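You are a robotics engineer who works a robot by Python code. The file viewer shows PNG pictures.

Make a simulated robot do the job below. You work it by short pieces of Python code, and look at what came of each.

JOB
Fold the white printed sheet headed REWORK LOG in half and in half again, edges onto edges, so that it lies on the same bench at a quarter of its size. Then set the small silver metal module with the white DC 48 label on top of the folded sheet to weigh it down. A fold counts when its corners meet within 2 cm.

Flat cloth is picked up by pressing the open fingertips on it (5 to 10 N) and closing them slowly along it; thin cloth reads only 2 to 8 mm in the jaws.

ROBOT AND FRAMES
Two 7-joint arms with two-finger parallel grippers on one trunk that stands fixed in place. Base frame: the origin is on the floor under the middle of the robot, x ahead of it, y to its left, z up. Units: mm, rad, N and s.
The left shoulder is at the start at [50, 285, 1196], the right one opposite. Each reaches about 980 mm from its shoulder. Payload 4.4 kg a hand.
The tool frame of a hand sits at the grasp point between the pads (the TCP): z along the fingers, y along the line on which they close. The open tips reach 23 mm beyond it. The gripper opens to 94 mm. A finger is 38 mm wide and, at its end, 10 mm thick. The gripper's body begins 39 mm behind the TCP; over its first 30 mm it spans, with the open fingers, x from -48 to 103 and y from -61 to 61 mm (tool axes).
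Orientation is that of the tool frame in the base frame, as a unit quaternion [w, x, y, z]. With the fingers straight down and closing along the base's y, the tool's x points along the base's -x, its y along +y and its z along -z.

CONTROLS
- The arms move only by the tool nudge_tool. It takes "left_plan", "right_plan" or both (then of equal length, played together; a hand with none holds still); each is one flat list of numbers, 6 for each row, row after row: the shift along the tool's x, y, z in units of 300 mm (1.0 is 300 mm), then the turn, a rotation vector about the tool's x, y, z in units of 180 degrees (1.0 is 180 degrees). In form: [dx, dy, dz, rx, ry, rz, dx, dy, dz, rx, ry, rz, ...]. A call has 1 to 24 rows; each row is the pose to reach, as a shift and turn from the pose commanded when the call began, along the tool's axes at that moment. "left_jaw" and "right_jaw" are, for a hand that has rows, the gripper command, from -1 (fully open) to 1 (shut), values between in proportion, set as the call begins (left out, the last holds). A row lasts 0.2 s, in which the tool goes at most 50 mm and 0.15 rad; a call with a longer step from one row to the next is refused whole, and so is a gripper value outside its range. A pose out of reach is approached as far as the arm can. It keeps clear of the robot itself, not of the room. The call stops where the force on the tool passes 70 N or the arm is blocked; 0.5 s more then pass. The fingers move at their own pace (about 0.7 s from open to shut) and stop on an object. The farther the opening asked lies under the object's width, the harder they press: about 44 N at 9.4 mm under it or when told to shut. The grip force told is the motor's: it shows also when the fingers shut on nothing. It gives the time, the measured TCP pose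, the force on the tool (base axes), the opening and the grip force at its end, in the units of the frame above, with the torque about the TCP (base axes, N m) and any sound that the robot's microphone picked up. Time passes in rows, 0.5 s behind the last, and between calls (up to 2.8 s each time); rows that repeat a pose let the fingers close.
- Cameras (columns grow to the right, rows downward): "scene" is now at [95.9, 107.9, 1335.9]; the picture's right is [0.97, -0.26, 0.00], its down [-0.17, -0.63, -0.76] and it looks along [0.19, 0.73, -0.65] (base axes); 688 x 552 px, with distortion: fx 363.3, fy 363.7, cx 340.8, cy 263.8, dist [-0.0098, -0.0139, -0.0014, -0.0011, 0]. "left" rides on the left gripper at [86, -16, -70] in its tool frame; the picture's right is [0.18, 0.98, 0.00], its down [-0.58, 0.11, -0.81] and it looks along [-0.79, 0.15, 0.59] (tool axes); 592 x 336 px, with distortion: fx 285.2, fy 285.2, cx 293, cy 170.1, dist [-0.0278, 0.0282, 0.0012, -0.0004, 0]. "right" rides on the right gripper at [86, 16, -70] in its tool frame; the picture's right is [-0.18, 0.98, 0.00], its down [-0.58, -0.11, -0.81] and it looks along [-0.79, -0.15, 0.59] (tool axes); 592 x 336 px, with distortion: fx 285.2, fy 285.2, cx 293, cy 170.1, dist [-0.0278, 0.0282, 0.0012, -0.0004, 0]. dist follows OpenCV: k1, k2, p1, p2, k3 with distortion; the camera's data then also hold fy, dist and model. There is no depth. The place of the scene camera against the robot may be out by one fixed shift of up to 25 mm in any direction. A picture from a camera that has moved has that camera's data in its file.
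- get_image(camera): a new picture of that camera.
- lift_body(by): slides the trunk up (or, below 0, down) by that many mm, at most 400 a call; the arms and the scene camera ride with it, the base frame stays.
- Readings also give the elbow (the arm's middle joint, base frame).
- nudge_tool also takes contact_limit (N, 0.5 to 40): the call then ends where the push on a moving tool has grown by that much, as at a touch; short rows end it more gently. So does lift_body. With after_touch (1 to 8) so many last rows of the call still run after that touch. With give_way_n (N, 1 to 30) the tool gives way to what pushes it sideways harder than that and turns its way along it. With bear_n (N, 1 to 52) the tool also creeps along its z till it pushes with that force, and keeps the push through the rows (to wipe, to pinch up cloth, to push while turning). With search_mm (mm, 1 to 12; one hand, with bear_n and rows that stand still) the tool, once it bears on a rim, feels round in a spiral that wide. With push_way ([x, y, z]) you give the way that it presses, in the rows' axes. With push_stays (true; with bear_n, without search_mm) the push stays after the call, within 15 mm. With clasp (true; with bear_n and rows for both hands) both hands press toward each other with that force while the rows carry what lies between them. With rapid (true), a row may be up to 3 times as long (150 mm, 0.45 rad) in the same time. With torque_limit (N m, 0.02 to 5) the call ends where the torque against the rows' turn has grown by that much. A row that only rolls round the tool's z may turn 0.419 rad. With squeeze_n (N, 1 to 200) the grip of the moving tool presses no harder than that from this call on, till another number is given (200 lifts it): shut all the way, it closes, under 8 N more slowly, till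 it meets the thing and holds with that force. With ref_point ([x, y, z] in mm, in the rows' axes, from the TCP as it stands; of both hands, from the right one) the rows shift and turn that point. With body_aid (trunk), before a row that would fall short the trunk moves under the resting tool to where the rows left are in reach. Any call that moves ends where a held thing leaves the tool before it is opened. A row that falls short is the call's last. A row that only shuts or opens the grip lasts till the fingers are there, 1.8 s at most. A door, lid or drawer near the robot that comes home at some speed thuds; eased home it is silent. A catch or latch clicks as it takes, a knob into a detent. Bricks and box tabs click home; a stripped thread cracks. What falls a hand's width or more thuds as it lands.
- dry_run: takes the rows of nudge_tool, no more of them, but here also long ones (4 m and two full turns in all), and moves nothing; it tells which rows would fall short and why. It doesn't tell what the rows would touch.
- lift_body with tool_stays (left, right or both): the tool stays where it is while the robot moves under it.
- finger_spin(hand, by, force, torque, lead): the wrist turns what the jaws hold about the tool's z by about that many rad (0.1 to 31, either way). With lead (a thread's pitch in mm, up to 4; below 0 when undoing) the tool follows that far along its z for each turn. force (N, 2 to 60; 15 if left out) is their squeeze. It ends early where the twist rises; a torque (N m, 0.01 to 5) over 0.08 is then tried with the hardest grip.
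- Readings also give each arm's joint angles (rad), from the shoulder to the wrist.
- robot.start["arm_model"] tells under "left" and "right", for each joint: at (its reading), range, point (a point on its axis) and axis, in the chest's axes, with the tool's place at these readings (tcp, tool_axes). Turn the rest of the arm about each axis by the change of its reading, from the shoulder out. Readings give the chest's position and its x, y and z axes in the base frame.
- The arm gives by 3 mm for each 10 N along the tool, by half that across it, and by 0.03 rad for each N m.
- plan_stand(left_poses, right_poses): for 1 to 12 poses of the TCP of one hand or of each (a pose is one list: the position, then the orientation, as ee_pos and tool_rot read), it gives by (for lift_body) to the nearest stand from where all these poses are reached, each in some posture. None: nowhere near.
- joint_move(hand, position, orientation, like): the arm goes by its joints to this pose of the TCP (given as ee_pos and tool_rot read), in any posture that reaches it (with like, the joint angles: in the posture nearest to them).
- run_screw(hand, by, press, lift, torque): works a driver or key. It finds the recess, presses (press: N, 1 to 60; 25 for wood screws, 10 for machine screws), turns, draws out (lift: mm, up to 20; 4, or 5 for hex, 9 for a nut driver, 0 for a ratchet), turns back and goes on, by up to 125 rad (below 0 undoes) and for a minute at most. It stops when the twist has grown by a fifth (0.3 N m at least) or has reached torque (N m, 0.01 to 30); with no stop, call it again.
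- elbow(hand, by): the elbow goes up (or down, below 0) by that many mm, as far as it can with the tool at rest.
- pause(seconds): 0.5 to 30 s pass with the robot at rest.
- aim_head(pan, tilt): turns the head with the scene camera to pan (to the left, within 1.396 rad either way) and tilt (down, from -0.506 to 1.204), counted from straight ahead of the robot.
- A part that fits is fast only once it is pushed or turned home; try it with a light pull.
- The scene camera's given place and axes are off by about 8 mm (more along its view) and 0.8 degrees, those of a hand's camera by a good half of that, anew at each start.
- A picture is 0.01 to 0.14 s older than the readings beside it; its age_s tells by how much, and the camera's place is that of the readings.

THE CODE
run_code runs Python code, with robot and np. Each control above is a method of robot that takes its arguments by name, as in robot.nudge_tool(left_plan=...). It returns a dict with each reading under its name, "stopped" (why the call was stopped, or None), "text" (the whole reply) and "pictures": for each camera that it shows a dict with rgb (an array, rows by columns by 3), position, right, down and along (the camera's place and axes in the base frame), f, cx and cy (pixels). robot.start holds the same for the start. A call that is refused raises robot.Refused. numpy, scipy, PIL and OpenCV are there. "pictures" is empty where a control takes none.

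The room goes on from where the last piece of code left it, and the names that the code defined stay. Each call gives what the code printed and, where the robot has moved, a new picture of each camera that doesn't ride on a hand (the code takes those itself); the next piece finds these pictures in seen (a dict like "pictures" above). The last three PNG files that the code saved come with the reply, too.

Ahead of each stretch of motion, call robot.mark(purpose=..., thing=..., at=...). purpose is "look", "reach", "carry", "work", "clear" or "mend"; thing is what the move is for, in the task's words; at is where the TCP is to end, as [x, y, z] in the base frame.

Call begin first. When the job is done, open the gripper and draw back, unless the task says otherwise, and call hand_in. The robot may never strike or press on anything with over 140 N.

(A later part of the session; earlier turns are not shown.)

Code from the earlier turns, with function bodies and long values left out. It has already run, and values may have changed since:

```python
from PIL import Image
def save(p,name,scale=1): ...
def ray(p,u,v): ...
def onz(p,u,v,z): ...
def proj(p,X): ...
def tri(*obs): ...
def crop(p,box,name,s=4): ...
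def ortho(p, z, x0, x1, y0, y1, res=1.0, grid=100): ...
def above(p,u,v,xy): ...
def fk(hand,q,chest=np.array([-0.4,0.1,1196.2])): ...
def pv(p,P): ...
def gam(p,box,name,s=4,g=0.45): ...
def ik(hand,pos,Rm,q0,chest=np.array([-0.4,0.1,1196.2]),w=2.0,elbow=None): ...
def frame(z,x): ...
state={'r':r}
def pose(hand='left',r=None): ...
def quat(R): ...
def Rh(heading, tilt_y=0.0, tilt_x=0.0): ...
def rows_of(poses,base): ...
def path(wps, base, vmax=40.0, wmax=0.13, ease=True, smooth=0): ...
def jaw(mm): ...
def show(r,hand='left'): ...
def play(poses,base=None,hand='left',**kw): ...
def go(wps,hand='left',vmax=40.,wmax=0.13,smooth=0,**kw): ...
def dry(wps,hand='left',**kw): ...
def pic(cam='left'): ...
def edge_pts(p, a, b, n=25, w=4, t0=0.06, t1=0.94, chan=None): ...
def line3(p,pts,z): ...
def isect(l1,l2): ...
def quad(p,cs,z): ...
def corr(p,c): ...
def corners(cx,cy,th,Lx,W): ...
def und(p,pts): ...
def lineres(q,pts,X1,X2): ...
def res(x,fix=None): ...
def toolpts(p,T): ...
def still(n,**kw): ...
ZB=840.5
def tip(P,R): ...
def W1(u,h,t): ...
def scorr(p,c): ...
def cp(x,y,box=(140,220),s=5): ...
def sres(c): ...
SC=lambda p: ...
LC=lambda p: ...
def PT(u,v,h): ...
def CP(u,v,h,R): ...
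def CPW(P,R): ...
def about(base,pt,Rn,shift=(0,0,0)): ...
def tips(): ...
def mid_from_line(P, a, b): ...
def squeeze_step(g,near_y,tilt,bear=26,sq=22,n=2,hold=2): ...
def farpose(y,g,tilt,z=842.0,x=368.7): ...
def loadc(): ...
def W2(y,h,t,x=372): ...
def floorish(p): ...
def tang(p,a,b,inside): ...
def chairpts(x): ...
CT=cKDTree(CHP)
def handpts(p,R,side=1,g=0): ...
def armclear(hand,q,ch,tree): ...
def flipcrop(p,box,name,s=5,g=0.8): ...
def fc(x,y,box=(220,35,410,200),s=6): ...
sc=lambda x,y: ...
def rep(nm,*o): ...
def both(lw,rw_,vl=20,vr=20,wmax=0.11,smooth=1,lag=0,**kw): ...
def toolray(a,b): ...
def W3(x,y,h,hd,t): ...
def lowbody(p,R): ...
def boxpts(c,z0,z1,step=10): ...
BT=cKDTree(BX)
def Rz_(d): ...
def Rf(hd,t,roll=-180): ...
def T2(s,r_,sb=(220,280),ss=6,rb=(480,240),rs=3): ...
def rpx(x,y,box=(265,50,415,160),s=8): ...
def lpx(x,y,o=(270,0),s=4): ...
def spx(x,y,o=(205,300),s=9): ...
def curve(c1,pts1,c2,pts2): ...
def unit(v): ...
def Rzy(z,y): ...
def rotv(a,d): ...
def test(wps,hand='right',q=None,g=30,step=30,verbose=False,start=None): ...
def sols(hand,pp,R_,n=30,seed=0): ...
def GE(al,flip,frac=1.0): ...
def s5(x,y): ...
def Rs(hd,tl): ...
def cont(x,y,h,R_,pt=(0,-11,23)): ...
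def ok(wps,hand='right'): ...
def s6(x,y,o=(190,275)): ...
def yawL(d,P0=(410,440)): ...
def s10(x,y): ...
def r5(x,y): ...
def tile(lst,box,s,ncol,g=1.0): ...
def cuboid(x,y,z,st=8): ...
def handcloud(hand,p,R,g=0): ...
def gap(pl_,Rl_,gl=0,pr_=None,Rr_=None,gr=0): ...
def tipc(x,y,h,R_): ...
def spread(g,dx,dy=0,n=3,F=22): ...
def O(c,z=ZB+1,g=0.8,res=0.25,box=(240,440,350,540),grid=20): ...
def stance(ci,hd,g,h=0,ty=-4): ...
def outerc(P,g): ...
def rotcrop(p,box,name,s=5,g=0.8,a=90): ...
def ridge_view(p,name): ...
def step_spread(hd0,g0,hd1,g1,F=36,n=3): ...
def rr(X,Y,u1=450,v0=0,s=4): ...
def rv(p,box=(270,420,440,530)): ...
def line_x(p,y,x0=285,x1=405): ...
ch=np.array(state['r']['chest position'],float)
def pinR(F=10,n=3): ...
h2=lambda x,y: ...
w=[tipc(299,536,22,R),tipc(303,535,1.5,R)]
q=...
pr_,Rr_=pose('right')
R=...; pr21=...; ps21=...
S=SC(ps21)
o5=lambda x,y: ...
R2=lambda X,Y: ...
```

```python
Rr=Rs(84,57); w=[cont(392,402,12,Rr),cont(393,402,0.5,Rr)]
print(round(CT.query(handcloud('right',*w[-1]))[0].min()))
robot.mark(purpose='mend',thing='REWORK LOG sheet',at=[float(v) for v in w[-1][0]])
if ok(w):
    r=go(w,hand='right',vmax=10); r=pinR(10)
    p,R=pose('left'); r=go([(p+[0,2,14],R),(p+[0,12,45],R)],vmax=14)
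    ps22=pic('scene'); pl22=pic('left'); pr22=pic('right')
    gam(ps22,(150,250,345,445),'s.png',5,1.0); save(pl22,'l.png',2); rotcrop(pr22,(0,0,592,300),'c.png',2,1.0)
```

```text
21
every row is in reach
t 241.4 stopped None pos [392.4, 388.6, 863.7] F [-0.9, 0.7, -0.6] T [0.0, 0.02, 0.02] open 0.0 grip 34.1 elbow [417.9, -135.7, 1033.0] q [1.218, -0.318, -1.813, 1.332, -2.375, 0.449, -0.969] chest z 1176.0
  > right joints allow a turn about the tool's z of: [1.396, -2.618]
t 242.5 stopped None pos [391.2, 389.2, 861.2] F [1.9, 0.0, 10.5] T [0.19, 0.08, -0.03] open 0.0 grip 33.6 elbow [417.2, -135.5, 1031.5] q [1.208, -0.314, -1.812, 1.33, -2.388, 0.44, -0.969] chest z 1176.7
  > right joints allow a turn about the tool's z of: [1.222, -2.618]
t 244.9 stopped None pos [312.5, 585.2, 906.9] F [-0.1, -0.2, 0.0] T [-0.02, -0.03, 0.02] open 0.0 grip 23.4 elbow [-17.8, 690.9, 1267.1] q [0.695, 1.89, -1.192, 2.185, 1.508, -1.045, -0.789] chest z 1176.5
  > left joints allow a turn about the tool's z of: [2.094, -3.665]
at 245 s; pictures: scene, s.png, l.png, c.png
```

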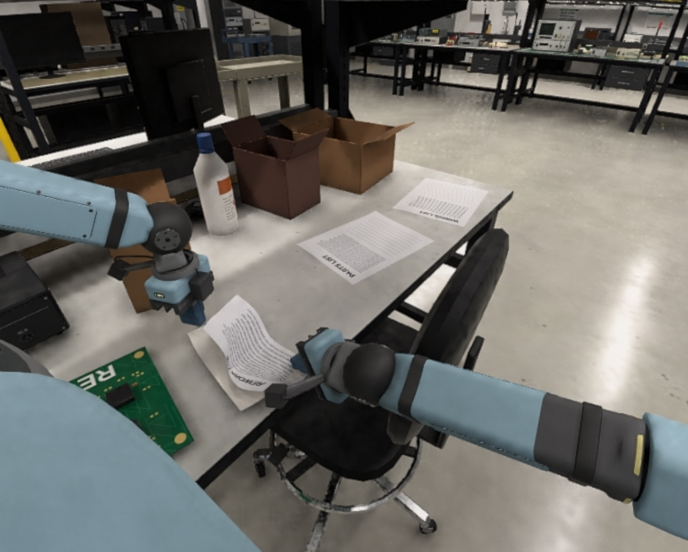

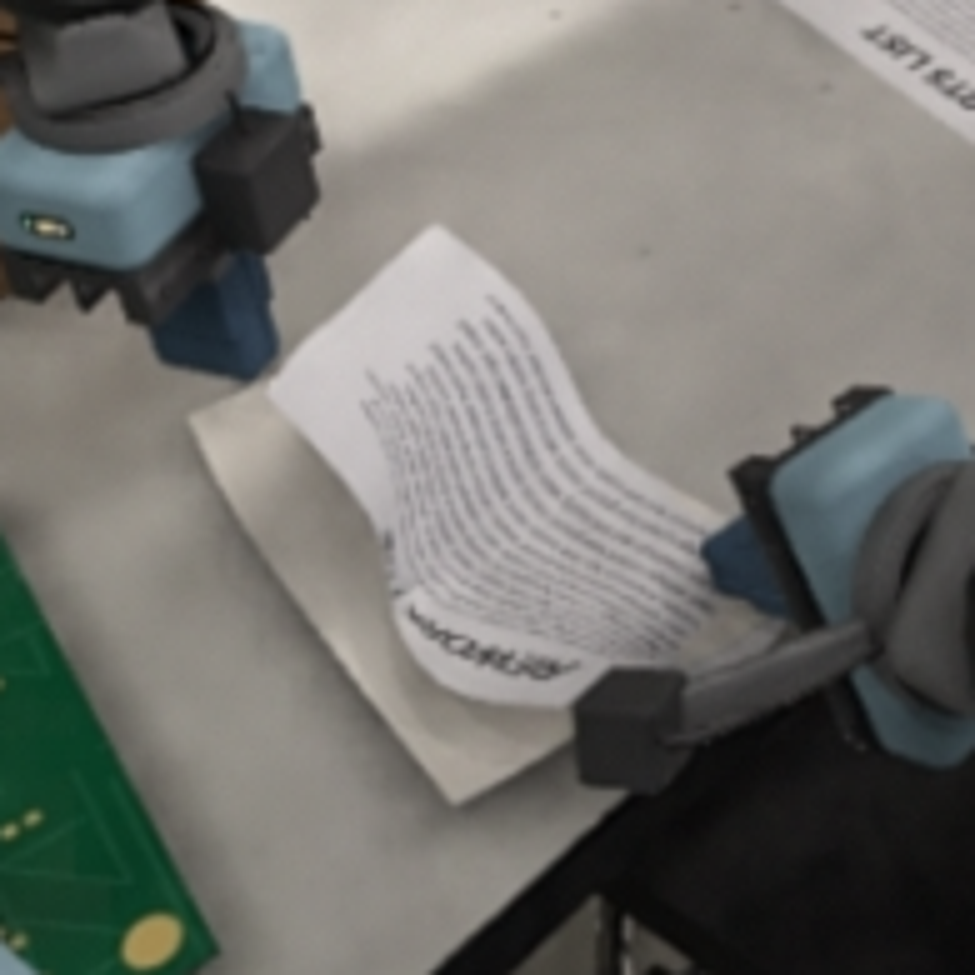

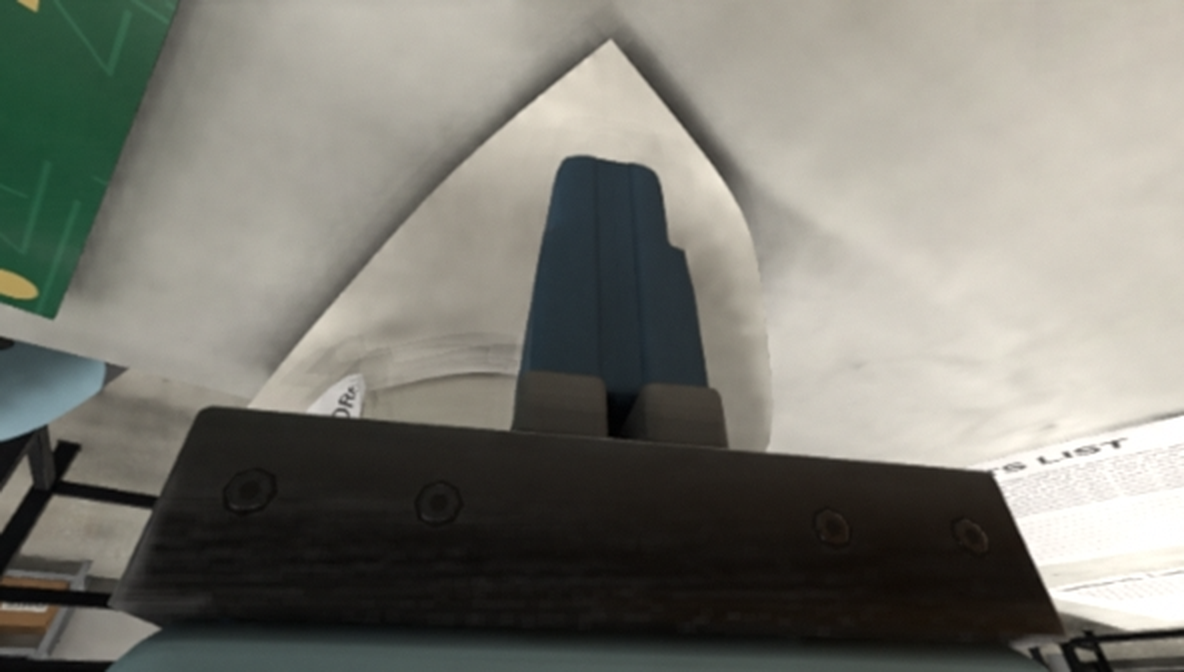

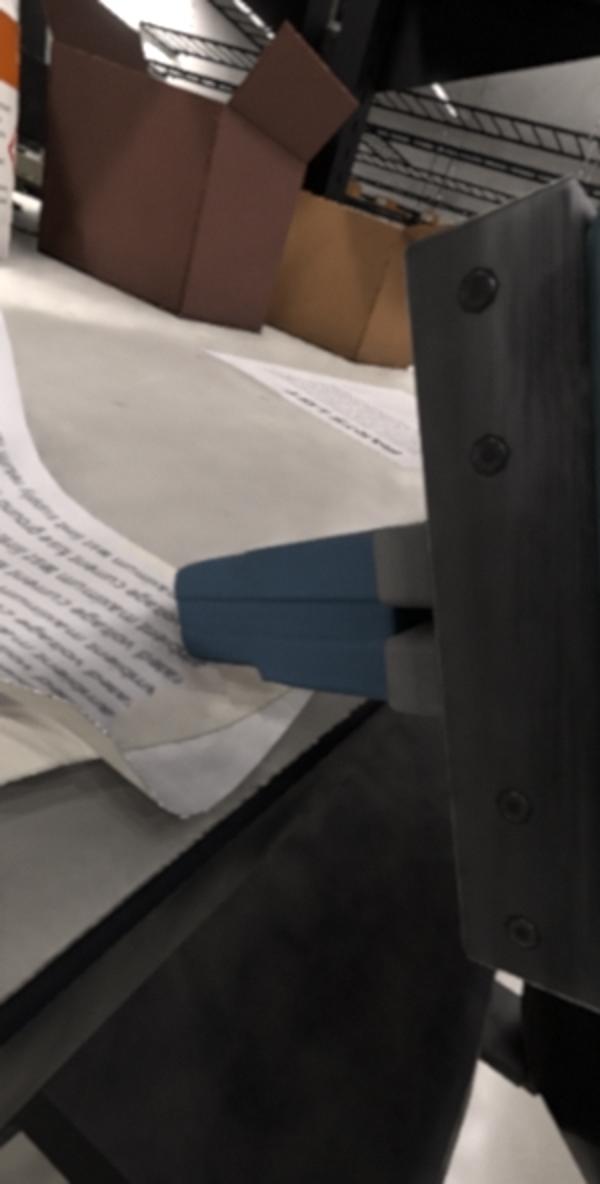

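```python
S=SC(ps22); L=LC(pl22)
O(S,box=(220,440,350,640),res=0.3,g=1.3).save('b.png'); O(pr22,z=ZB+2,box=(290,430,350,520),res=0.2,g=1.2).save('a.png')
print('A back',tri((S,*o5(190,415)),(L,*h2(610,40))))
print('A open edge');curve(S,[o5(*a) for a in [(230,500),(270,560),(320,630),(380,710)]],L,[h2(*b) for b in [(610,40),(480,150),(380,250),(300,340),(250,405)]])
print('hinge');curve(S,[o5(*a) for a in [(550,330),(580,400),(620,450),(670,485),(720,515)]],pr22,[R2(*b) for b in [(0,320),(25,420),(50,475),(100,515),(180,565)]])
save(pr22,'r.png',2)
```

```text
A back (array([304.08, 607.33, 845.39]), [array([ 0.1, -0.2]), array([-0.7, -0.6])])
A open edge
   [288. 551. 854.] 0.0 1.45
   [283. 521. 852.] 0.0 1.99
   [278. 484. 852.] 0.0 2.63
   [272. 443. 853.] 0.0 3.3
hinge
   [402. 515. 873.] 3.3 0.0
   [383. 477. 877.] 0.1 0.26
   [391. 471. 850.] 0.1 1.85
   [394. 448. 845.] 0.2 3.12
   [396. 425. 845.] 0.0 4.0
at 245 s; pictures: b.png, a.png, r.png
```

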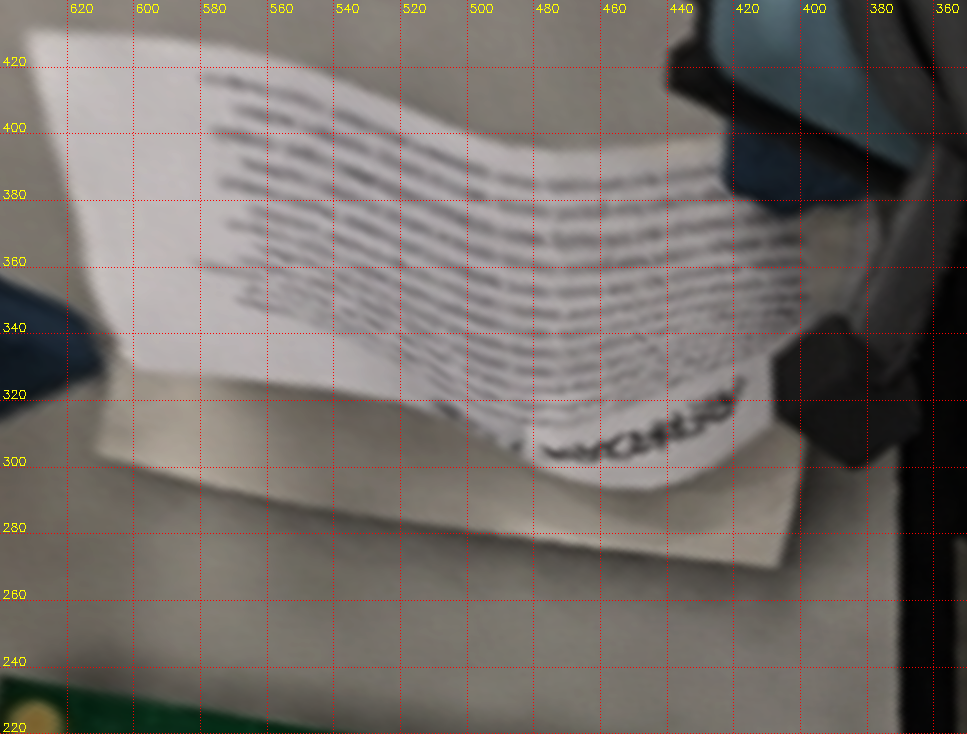

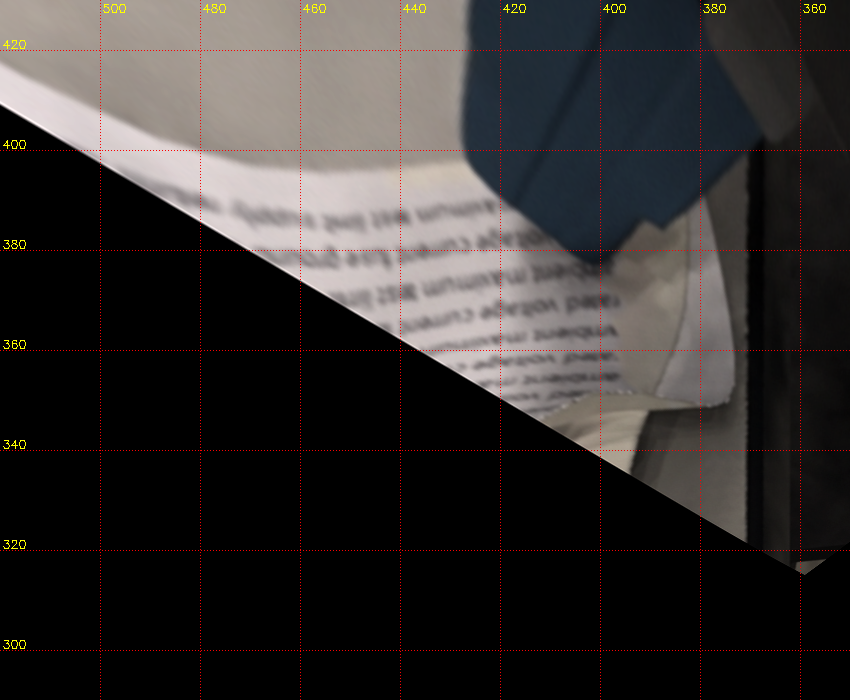

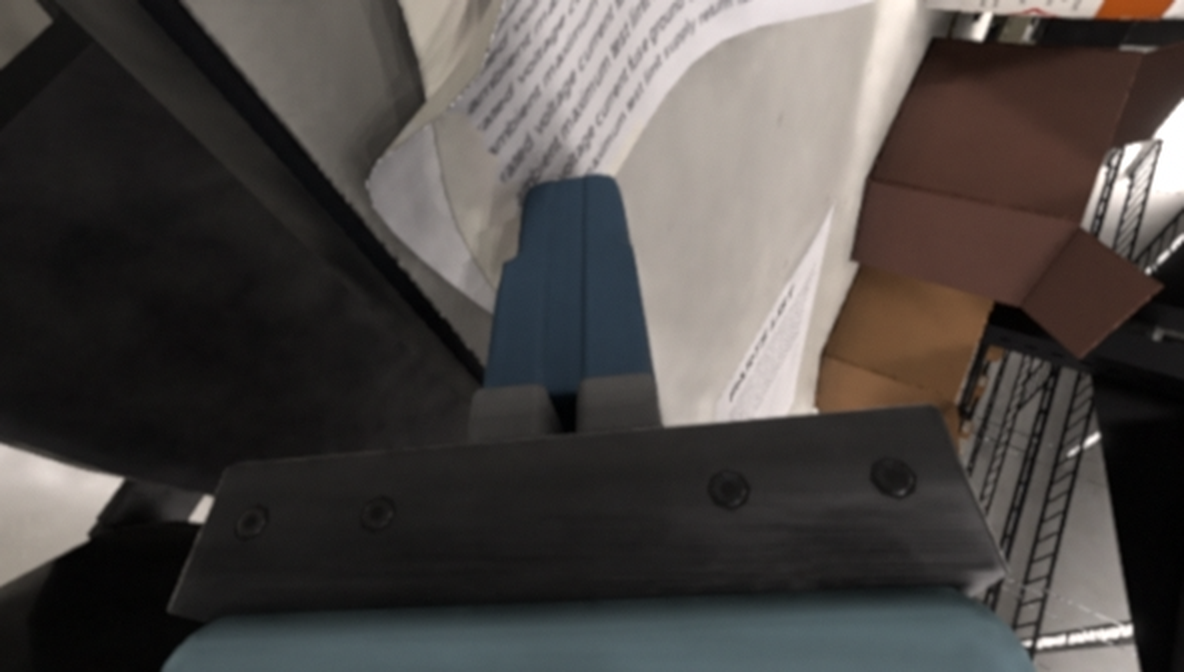

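```python
R=Rh(-172); w=[tipc(325,575,105,Rh(-80)),tipc(365,520,112,Rh(-135)),tipc(391,472,70,R),tipc(391,468,25,R),tipc(391,468,2,R)]
q=np.array(state['r']['left_joint angles'])
for P in w: q,e=ik('left',P[0],P[1],q,ch); print(q.round(2),round(e,1),armclear('left',q,ch,BT),round(gap(*P,0)))
robot.mark(purpose='mend',thing='REWORK LOG sheet',at=[float(v) for v in w[-1][0]])
if ok(w,'left'):
    r=go(w,vmax=22,wmax=0.14,smooth=1)
    r=still(3,bear_n=14)
    ps23=pic('scene'); pl23=pic('left'); pr23=pic('right')
    gam(ps23,(150,250,345,445),'s.png',5,1.0); save(pl23,'l.png',2); O(SC(ps23),box=(220,440,350,640),res=0.3,g=1.3).save('b.png')
```

```text
[ 0.75  1.92 -1.07  2.21  1.61 -1.19 -1.05] 0.0 (113, 39) 163
[ 0.78  1.74 -0.97  2.23  1.56 -1.35 -1.83] 0.0 (149, 77) 113
[ 0.76  1.56 -0.99  2.23  1.42 -1.39 -2.32] 0.0 (125, 162) 52
[ 0.7   1.52 -1.04  2.2   1.33 -1.32 -2.3 ] 0.0 (111, 166) 23
[ 0.68  1.5  -1.07  2.18  1.29 -1.29 -2.3 ] 0.0 (105, 166) 23
every row is in reach
t 249.5 stopped None pos [390.9, 468.0, 863.8] F [0.5, 0.9, 2.9] T [0.04, 0.04, -0.01] open 0.0 grip 23.7 elbow [90.2, 702.6, 1138.5] q [0.588, 1.489, -0.979, 2.182, 1.281, -1.302, -2.293] chest z 1176.5
  > left joints allow a turn about the tool's z of: [0.698, -5.236]
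t 250.4 stopped None pos [391.0, 467.9, 863.7] F [1.3, 3.1, 13.6] T [-0.07, 0.18, -0.04] open 0.0 grip 23.1 elbow [90.2, 702.6, 1138.5] q [0.588, 1.487, -0.979, 2.178, 1.283, -1.302, -2.297] chest z 1176.7
  > left joints allow a turn about the tool's z of: [0.698, -5.236]
at 250 s; pictures: scene, s.png, l.png, b.png
```

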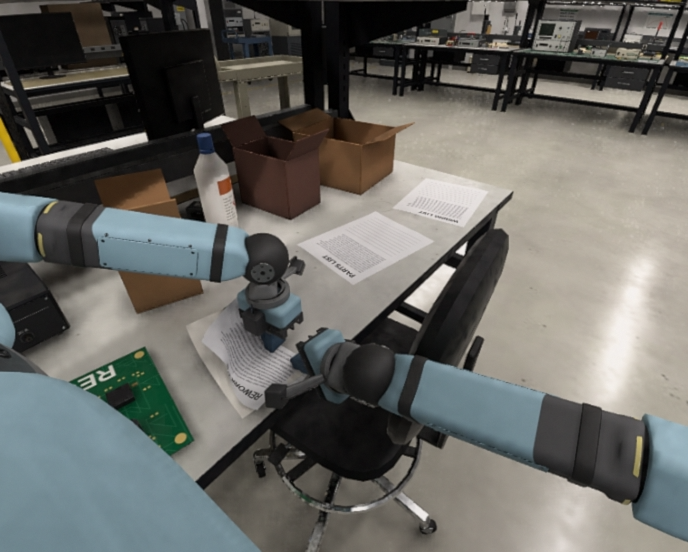

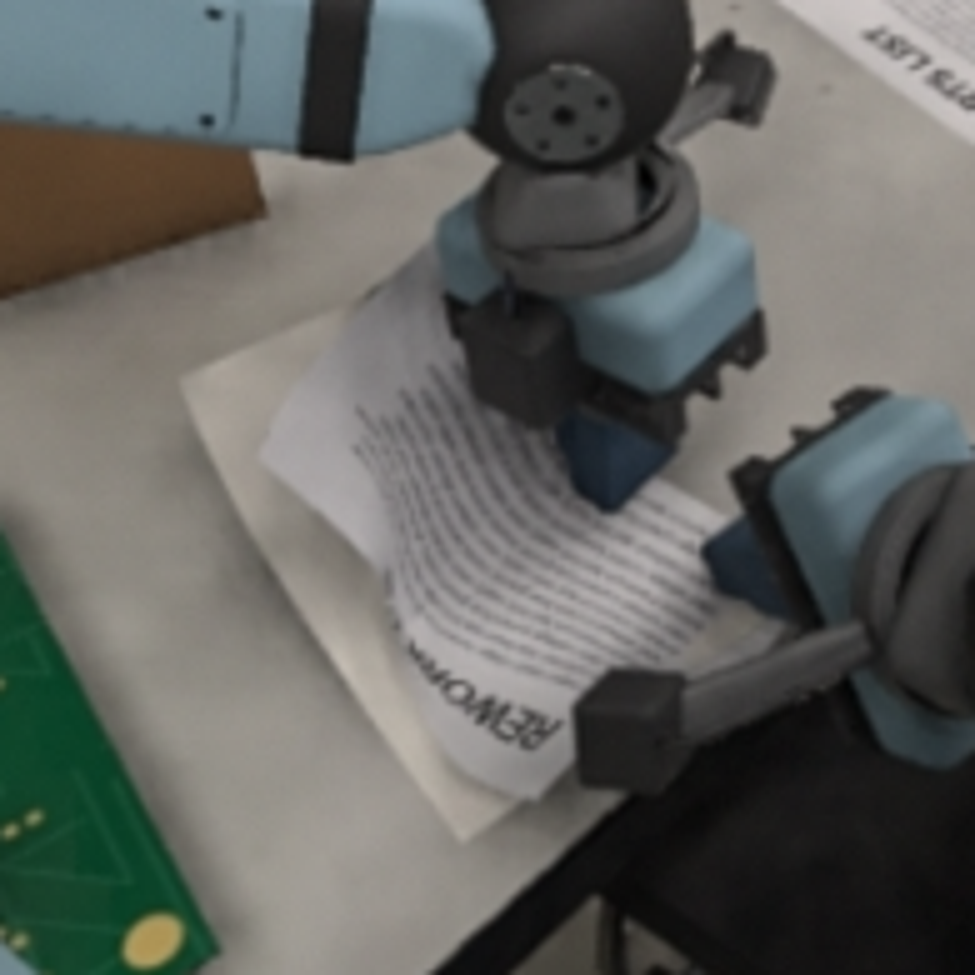

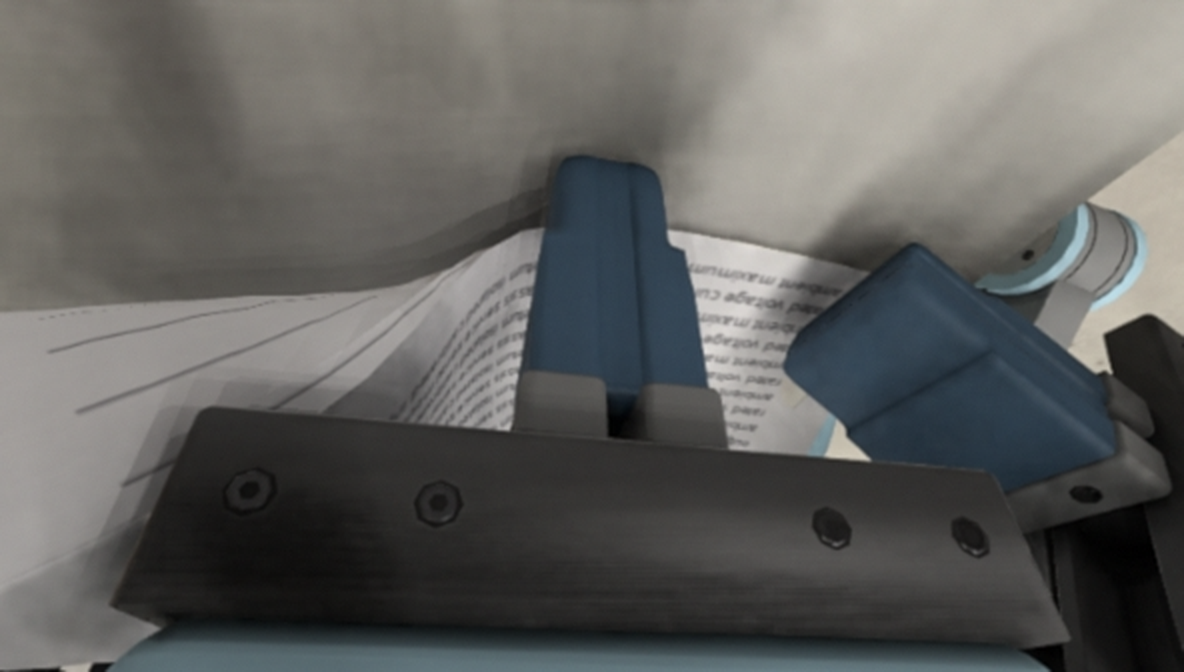

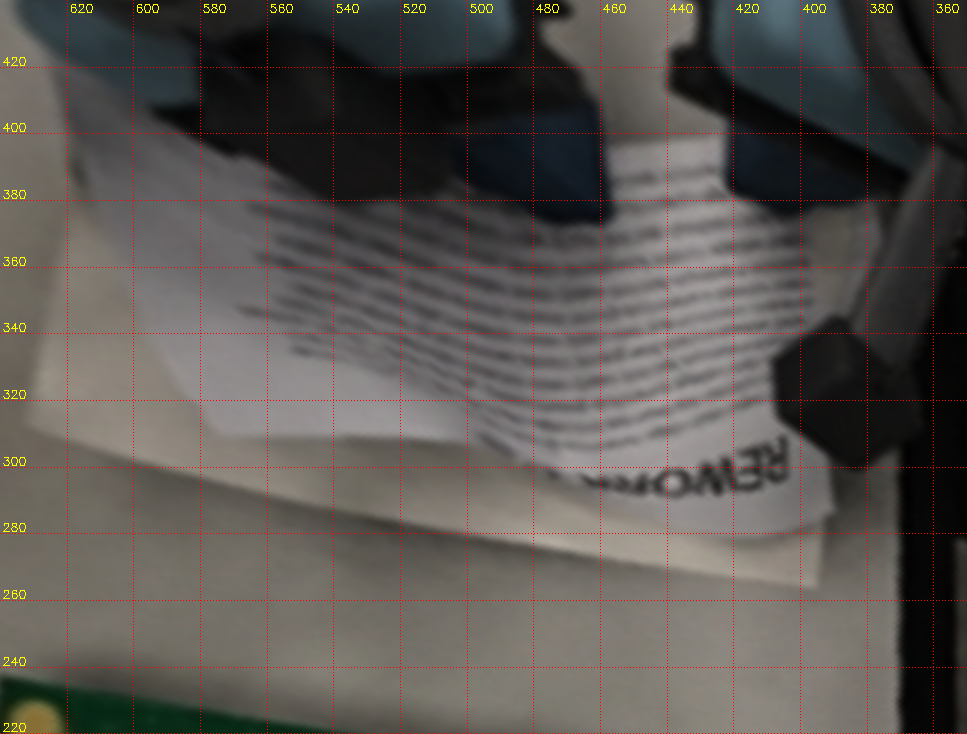

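```python
Rr=Rs(84,57); Rq=Rs(84,57)@Rz_(4); print(Rq[:,0].round(3))
pr_,Rr_=pose('right')
w=[(pr_+[0,-3,12],Rr_),cont(380,358,16,Rr),cont(300,345,20,Rr),cont(250,365,24,Rq),cont(262,402,24,Rq,pt=(-17,-11,23))]
print([round(gap(*pose('left'),0,*x)) for x in w])
robot.mark(purpose='mend',thing='REWORK LOG sheet',at=[float(v) for v in w[-1][0]])
if ok(w+[cont(273,412,0,Rq,pt=(-17,-11,23)),cont(250,401,0,Rq,pt=(-17,-11,23))]):
    r=go(w,hand='right',vmax=28,smooth=1)
    ps24=pic('scene'); pl24=pic('left'); pr24=pic('right')
    gam(ps24,(150,250,345,445),'s.png',5,1.0); rotcrop(pr24,(100,0,500,300),'c.png',3,1.0); O(SC(ps24),box=(220,440,350,640),res=0.3,g=1.3).save('b.png')
```

```text
[-0.99  0.14  0.06]
[21, 48, 79, 102, 86]
right hand would fall short: row 6, 7 (row 6: the arm would meet the robot's body; short by 19.0 mm and 0.0 rad; the last pose is in reach with the trunk moved by -50.0 mm; with body_aid the robot looks for a place from which the rows are in reach)
at 250 s; pictures: scene
```

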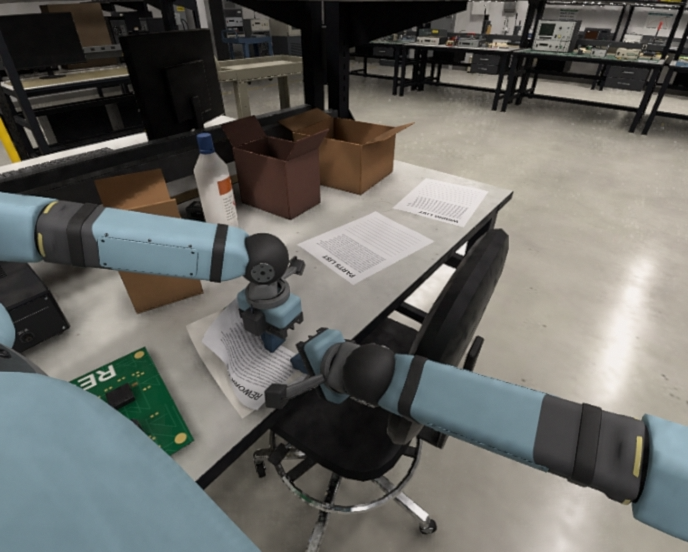

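```python
E=(-17,-11,23)
for hd in (92,100,108,116):
  for tl in (57,):
    Rq=Rs(hd,tl)@Rz_(4); print(hd,tl,end=' ')
    ok([cont(380,358,16,Rr),cont(300,345,20,Rs(hd,tl)),cont(262,402,24,Rq,pt=E),cont(273,412,0,Rq,pt=E),cont(253,402,0,Rq,pt=E)])
```

```text
92 57 every row is in reach
100 57 every row is in reach
108 57 every row is in reach
116 57 every row is in reach
at 250 s; pictures: scene
```

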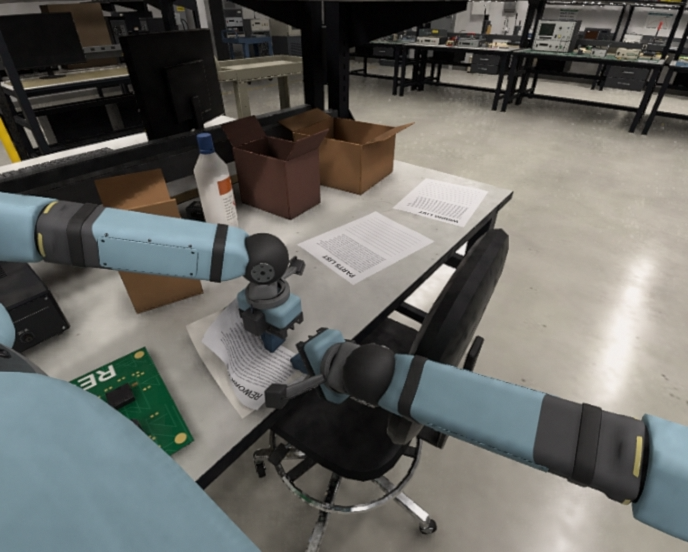

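```python
Rq=Rs(94,57)@Rz_(4)
pr_,Rr_=pose('right')
w=[(pr_+[0,-3,12],Rr_),cont(378,356,16,Rr),cont(300,343,22,Rs(90,57)),cont(264,365,26,Rq,pt=E),cont(260,402,24,Rq,pt=E)]
robot.mark(purpose='mend',thing='REWORK LOG sheet',at=[float(v) for v in w[-1][0]])
if ok(w):
    r=go(w,hand='right',vmax=28,smooth=1)
    ps24=pic('scene'); pl24=pic('left'); pr24=pic('right')
    gam(ps24,(150,250,345,445),'s.png',5,1.0); rotcrop(pr24,(100,0,500,300),'c.png',3,1.0); O(SC(ps24),box=(220,440,350,640),res=0.3,g=1.3).save('b.png')
```

```text
every row is in reach
t 253.5 stopped None pos [246.0, 387.4, 882.0] F [0.6, -0.5, -0.4] T [-0.04, 0.02, 0.0] open 0.0 grip 34.4 elbow [395.4, -116.8, 1010.7] q [1.129, -0.36, -1.806, 1.555, -2.496, 0.599, -0.871] chest z 1178.6
  > right joints allow a turn about the tool's z of: [0.698, -2.269]
at 254 s; pictures: scene, s.png, c.png, b.png
```

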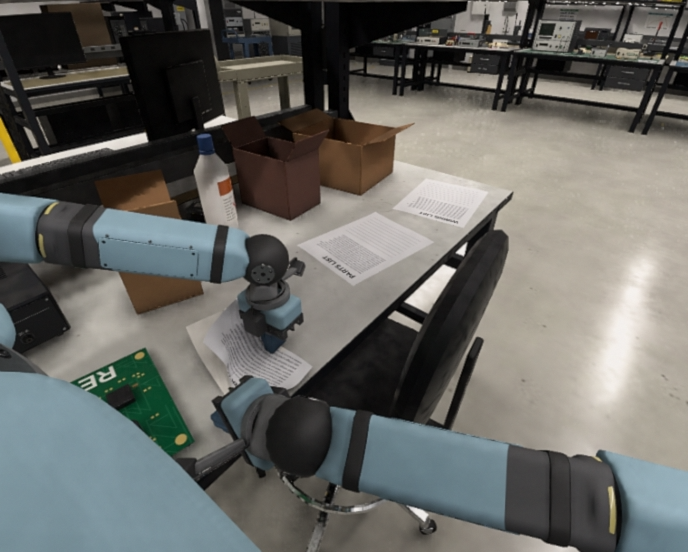

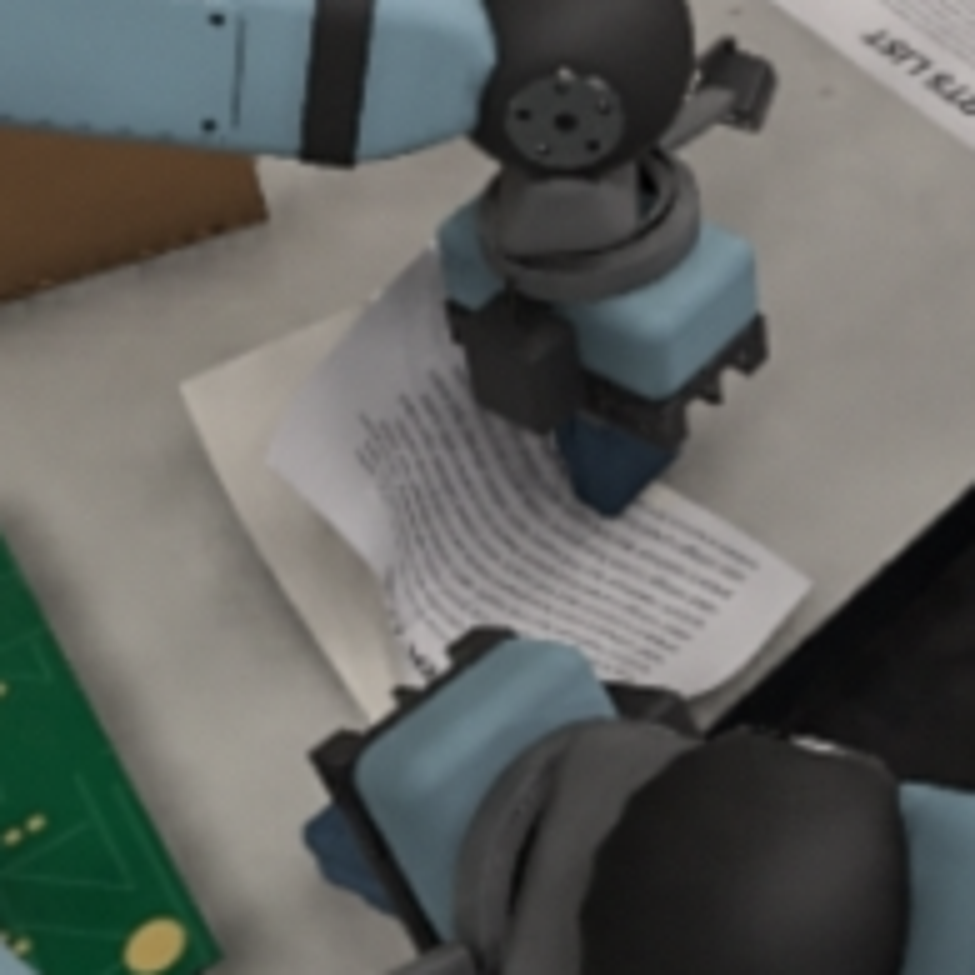

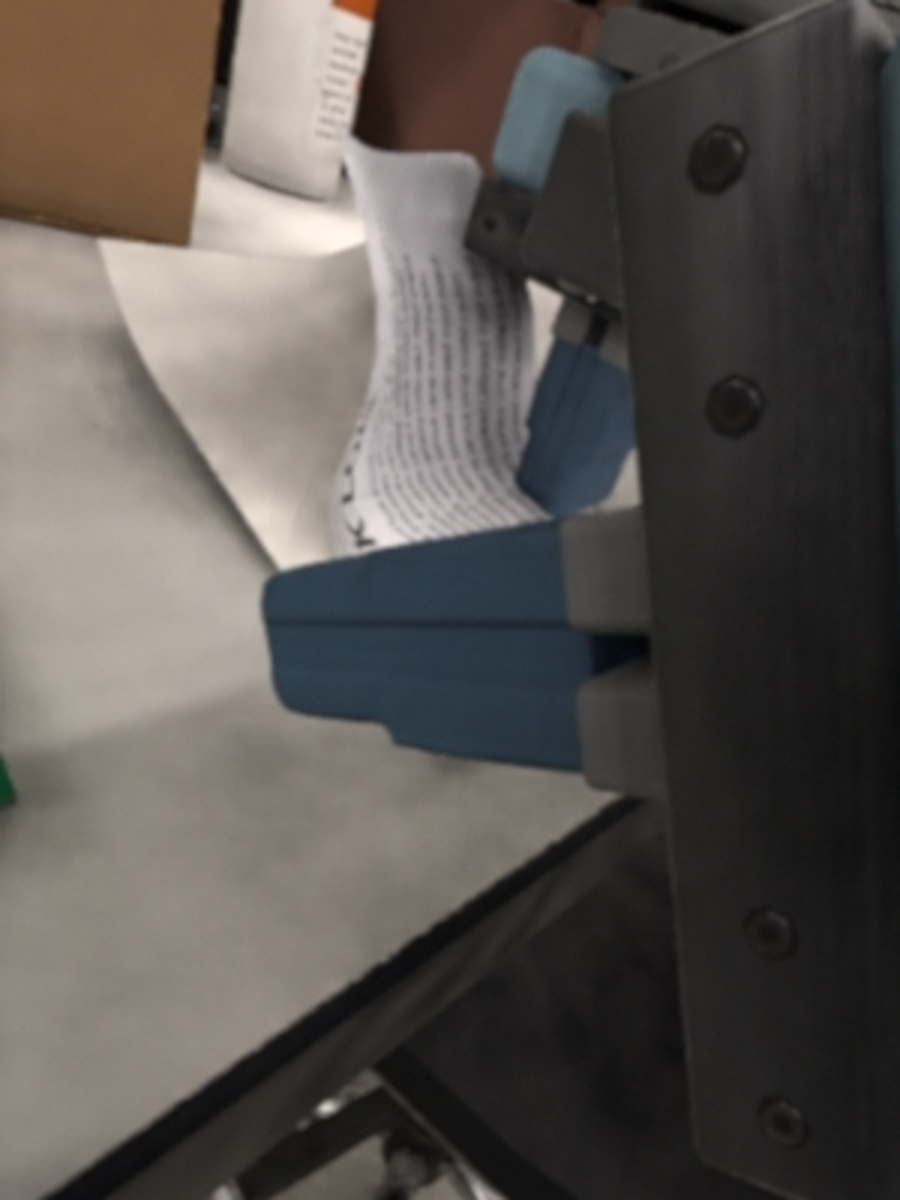

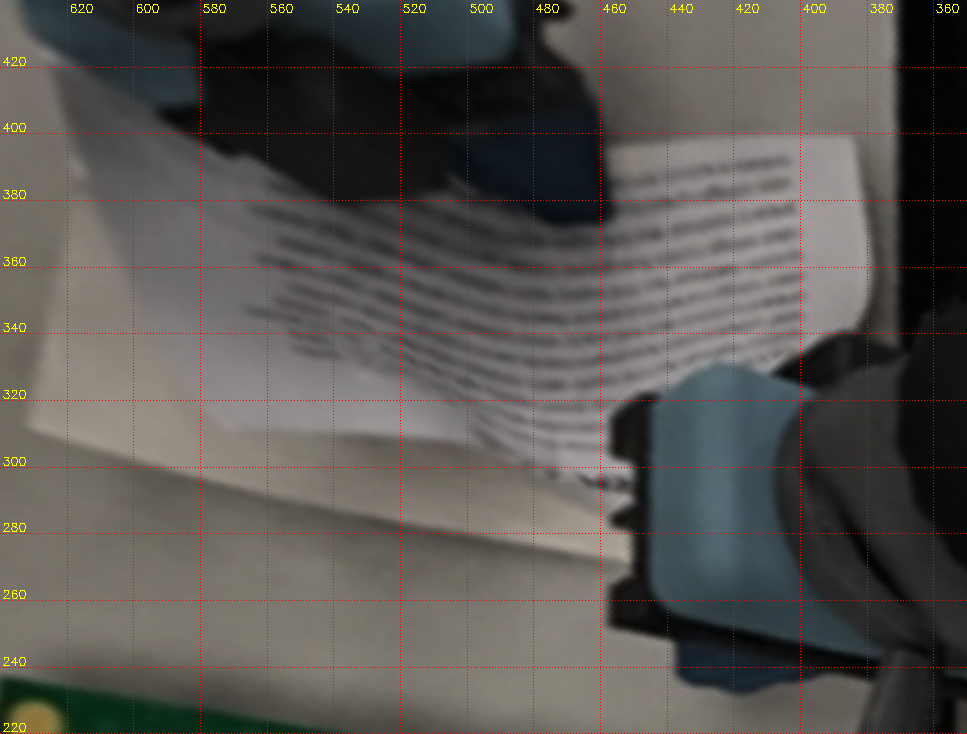

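```python
r=still(3,bear_n=32,push_stays=True)
w=[cont(271,412,14,Rq,pt=E),cont(272,412,0.5,Rq,pt=E)]
robot.mark(purpose='mend',thing='REWORK LOG sheet',at=[float(v) for v in cont(254,403,0,Rq,pt=E)[0]])
r=go(w,hand='right',vmax=10); 
dn=lambda:[float(v) for v in pose('right')[1].T@np.array([0,0,-1.])]
r=pinR(24)
pr25=pic('right'); ps25=pic('scene')
p,R=pose('right'); u=np.array([-0.9,-0.43,0])
r=play([(p+u*d,R) for d in (2,5,8,10,10,10)],hand='right',bear_n=24,push_stays=True,push_way=dn()); print('L',r['left_ee_pos'],r['left_force'],r.get('right_mean force'))
pr26=pic('right'); ps26=pic('scene')
Image.fromarray(np.hstack([np.array(O(SC(x),box=(220,440,350,640),res=0.4,g=1.3)) for x in (ps25,ps26)])).save('b.png'); rotcrop(pr25,(100,0,500,300),'a.png',3,1.0); rotcrop(pr26,(100,0,500,300),'c.png',3,1.0)
```

```text
t 254.3 stopped None pos [391.1, 467.8, 863.6] F [-0.3, 4.4, 30.7] T [-0.21, 0.38, -0.06] open 0.0 grip 23.7 elbow [86.4, 699.7, 1143.2] q [0.585, 1.482, -0.981, 2.171, 1.281, -1.299, -2.302] chest z 1178.3
  > left joints allow a turn about the tool's z of: [0.698, -5.236]
t 256.3 stopped None pos [255.5, 398.1, 861.4] F [0.4, -0.7, -0.8] T [0.04, -0.01, 0.01] open 0.0 grip 34.7 elbow [392.6, -112.9, 1004.4] q [1.112, -0.377, -1.833, 1.48, -2.482, 0.546, -0.901] chest z 1178.1
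  > right joints allow a turn about the tool's z of: [0.524, -2.269]
t 257.2 stopped None pos [255.8, 397.9, 862.8] F [2.6, -1.6, 23.2] T [0.34, -0.44, -0.05] open 0.0 grip 33.7 elbow [390.6, -114.2, 1000.5] q [1.096, -0.374, -1.833, 1.478, -2.508, 0.534, -0.902] chest z 1178.5
  > right joints allow a turn about the tool's z of: [0.524, -2.269]
t 258.7 stopped None pos [250.3, 395.2, 860.9] F [14.3, 6.5, 25.0] T [0.55, -0.69, -0.13] open 0.0 grip 33.6 elbow [386.7, -116.9, 992.4] q [1.077, -0.367, -1.827, 1.494, -2.555, 0.553, -0.89] chest z 1178.3
  > right joints allow a turn about the tool's z of: [0.524, -2.269]
L [389.3, 466.4, 864.0] [-4.4, -0.6, 31.5] [13.66, 6.3, 22.92]
at 259 s; pictures: scene, b.png, a.png, c.png
```

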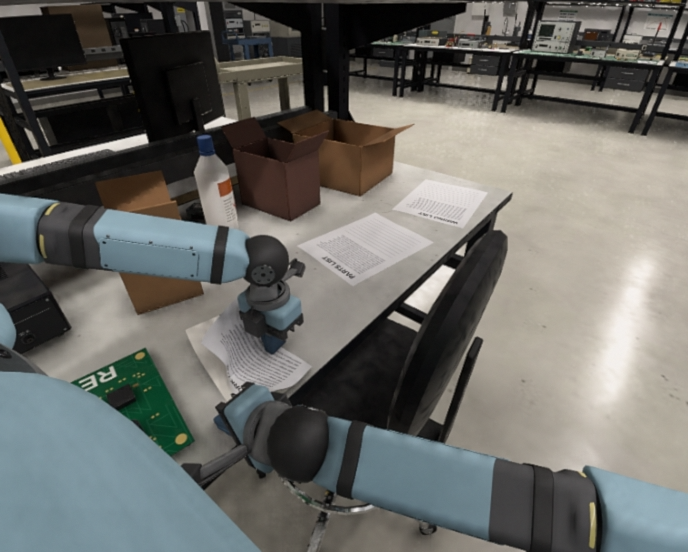

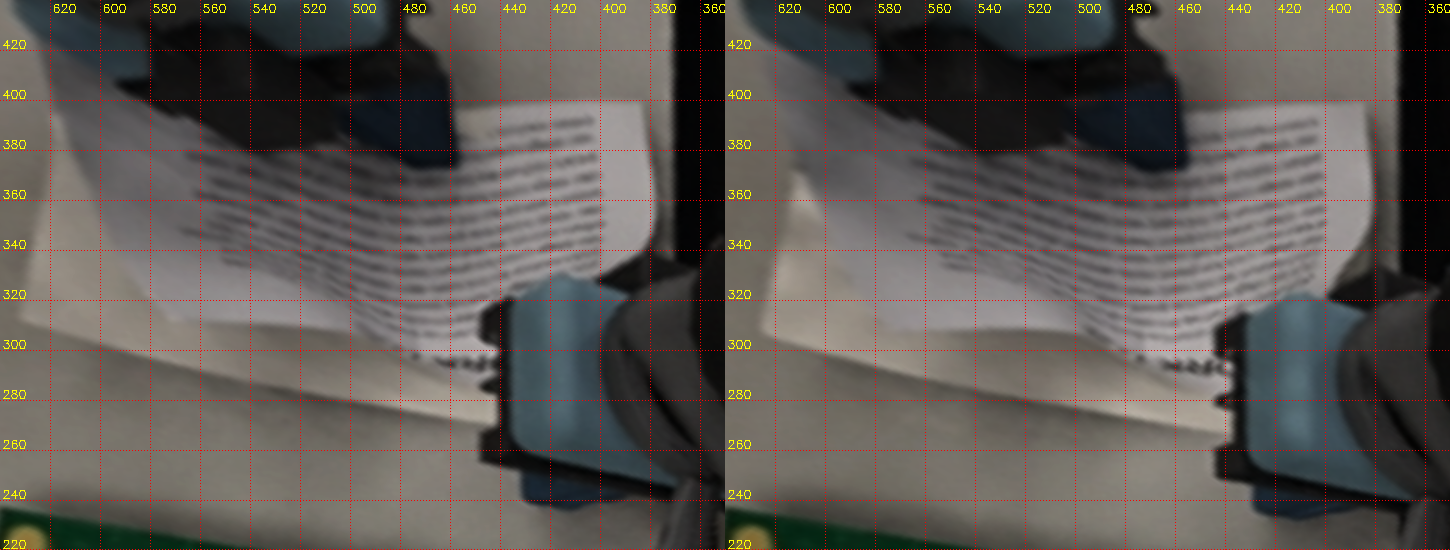

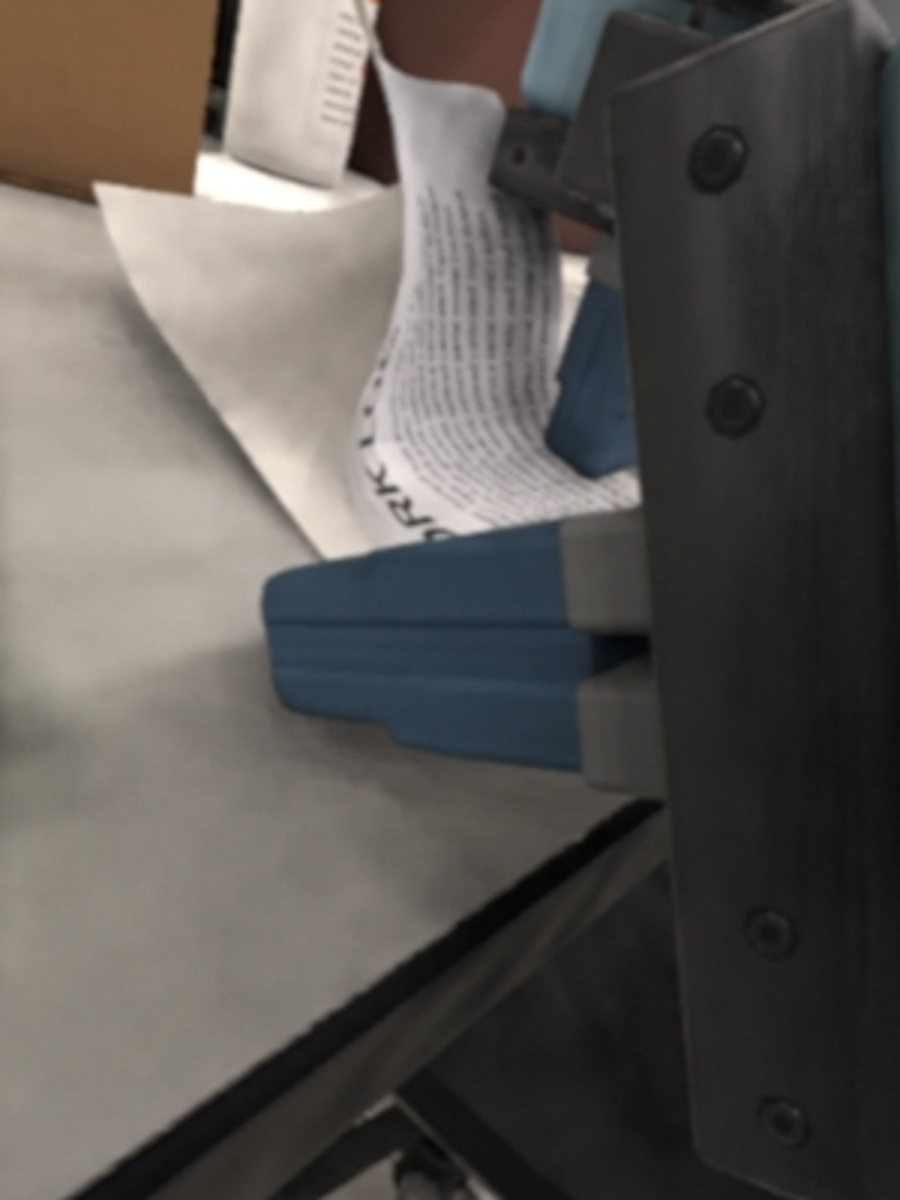

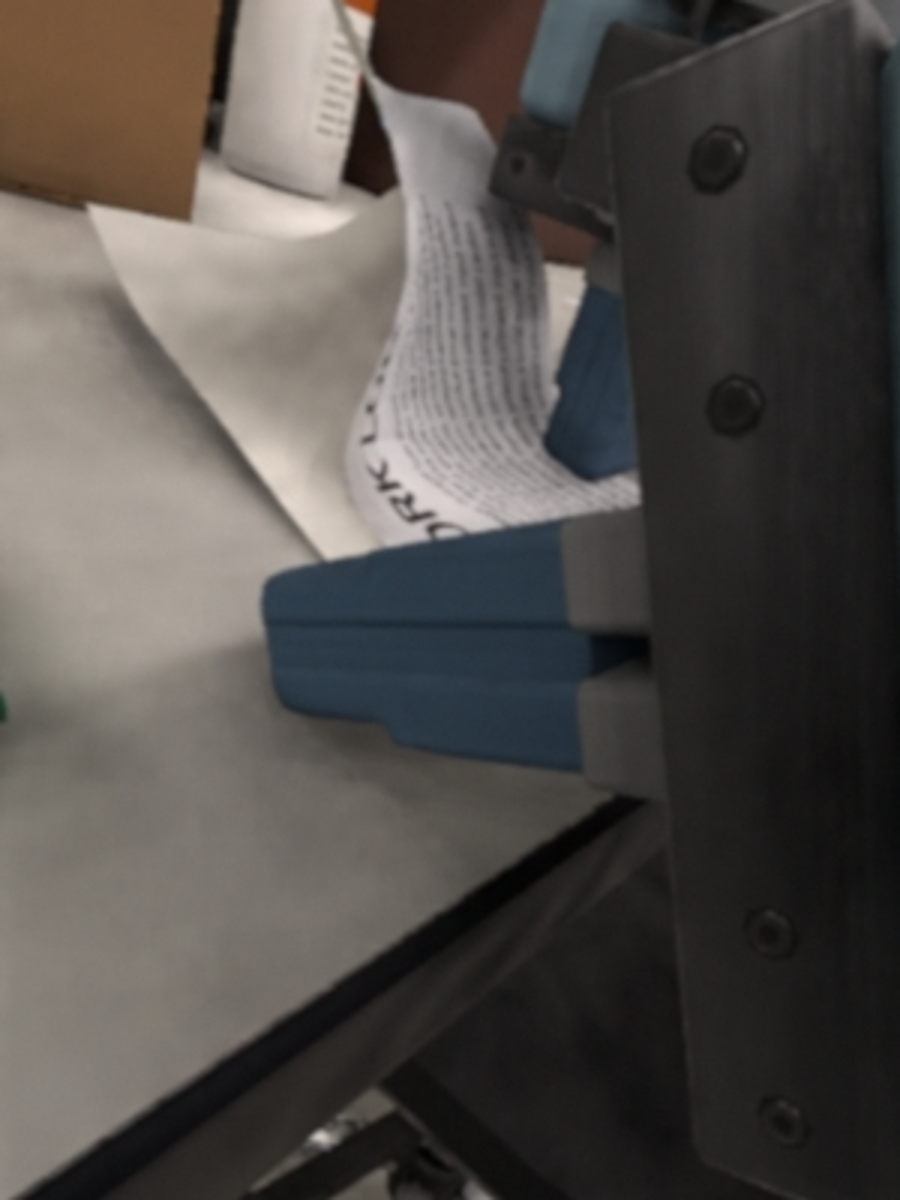

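```python
r=pinR(40)
p,R=pose('right')
r=play([(p+u*d,R) for d in (3,6,9,12,12,12)],hand='right',bear_n=40,push_stays=True,push_way=dn()); print('L',r['left_ee_pos'],r['left_force'],r.get('right_mean force'))
pr27=pic('right'); ps27=pic('scene'); pl27=pic('left')
Image.fromarray(np.hstack([np.array(O(SC(x),box=(220,440,350,640),res=0.4,g=1.3)) for x in (ps26,ps27)])).save('b.png'); rotcrop(pr27,(100,0,500,300),'c.png',3,1.0); save(pl27,'l.png',2)
```

```text
t 259.5 stopped None pos [250.1, 394.8, 860.6] F [16.3, 7.1, 39.7] T [0.75, -0.91, -0.15] open 0.0 grip 33.4 elbow [385.0, -120.8, 987.7] q [1.066, -0.363, -1.826, 1.494, -2.576, 0.548, -0.89] chest z 1178.6
  > right joints allow a turn about the tool's z of: [0.524, -0.349]
t 261.0 stopped None pos [245.8, 391.1, 860.0] F [25.2, 11.5, 40.3] T [0.85, -1.1, -0.2] open 0.0 grip 33.1 elbow [382.0, -122.4, 979.5] q [1.045, -0.353, -1.82, 1.518, -2.618, 0.574, -0.876] chest z 1178.4
  > right joints allow a turn about the tool's z of: [0.524, -0.349]
L [387.5, 463.7, 864.3] [-11.8, -2.3, 32.3] [24.38, 11.54, 37.76]
at 261 s; pictures: scene, b.png, c.png, l.png
```

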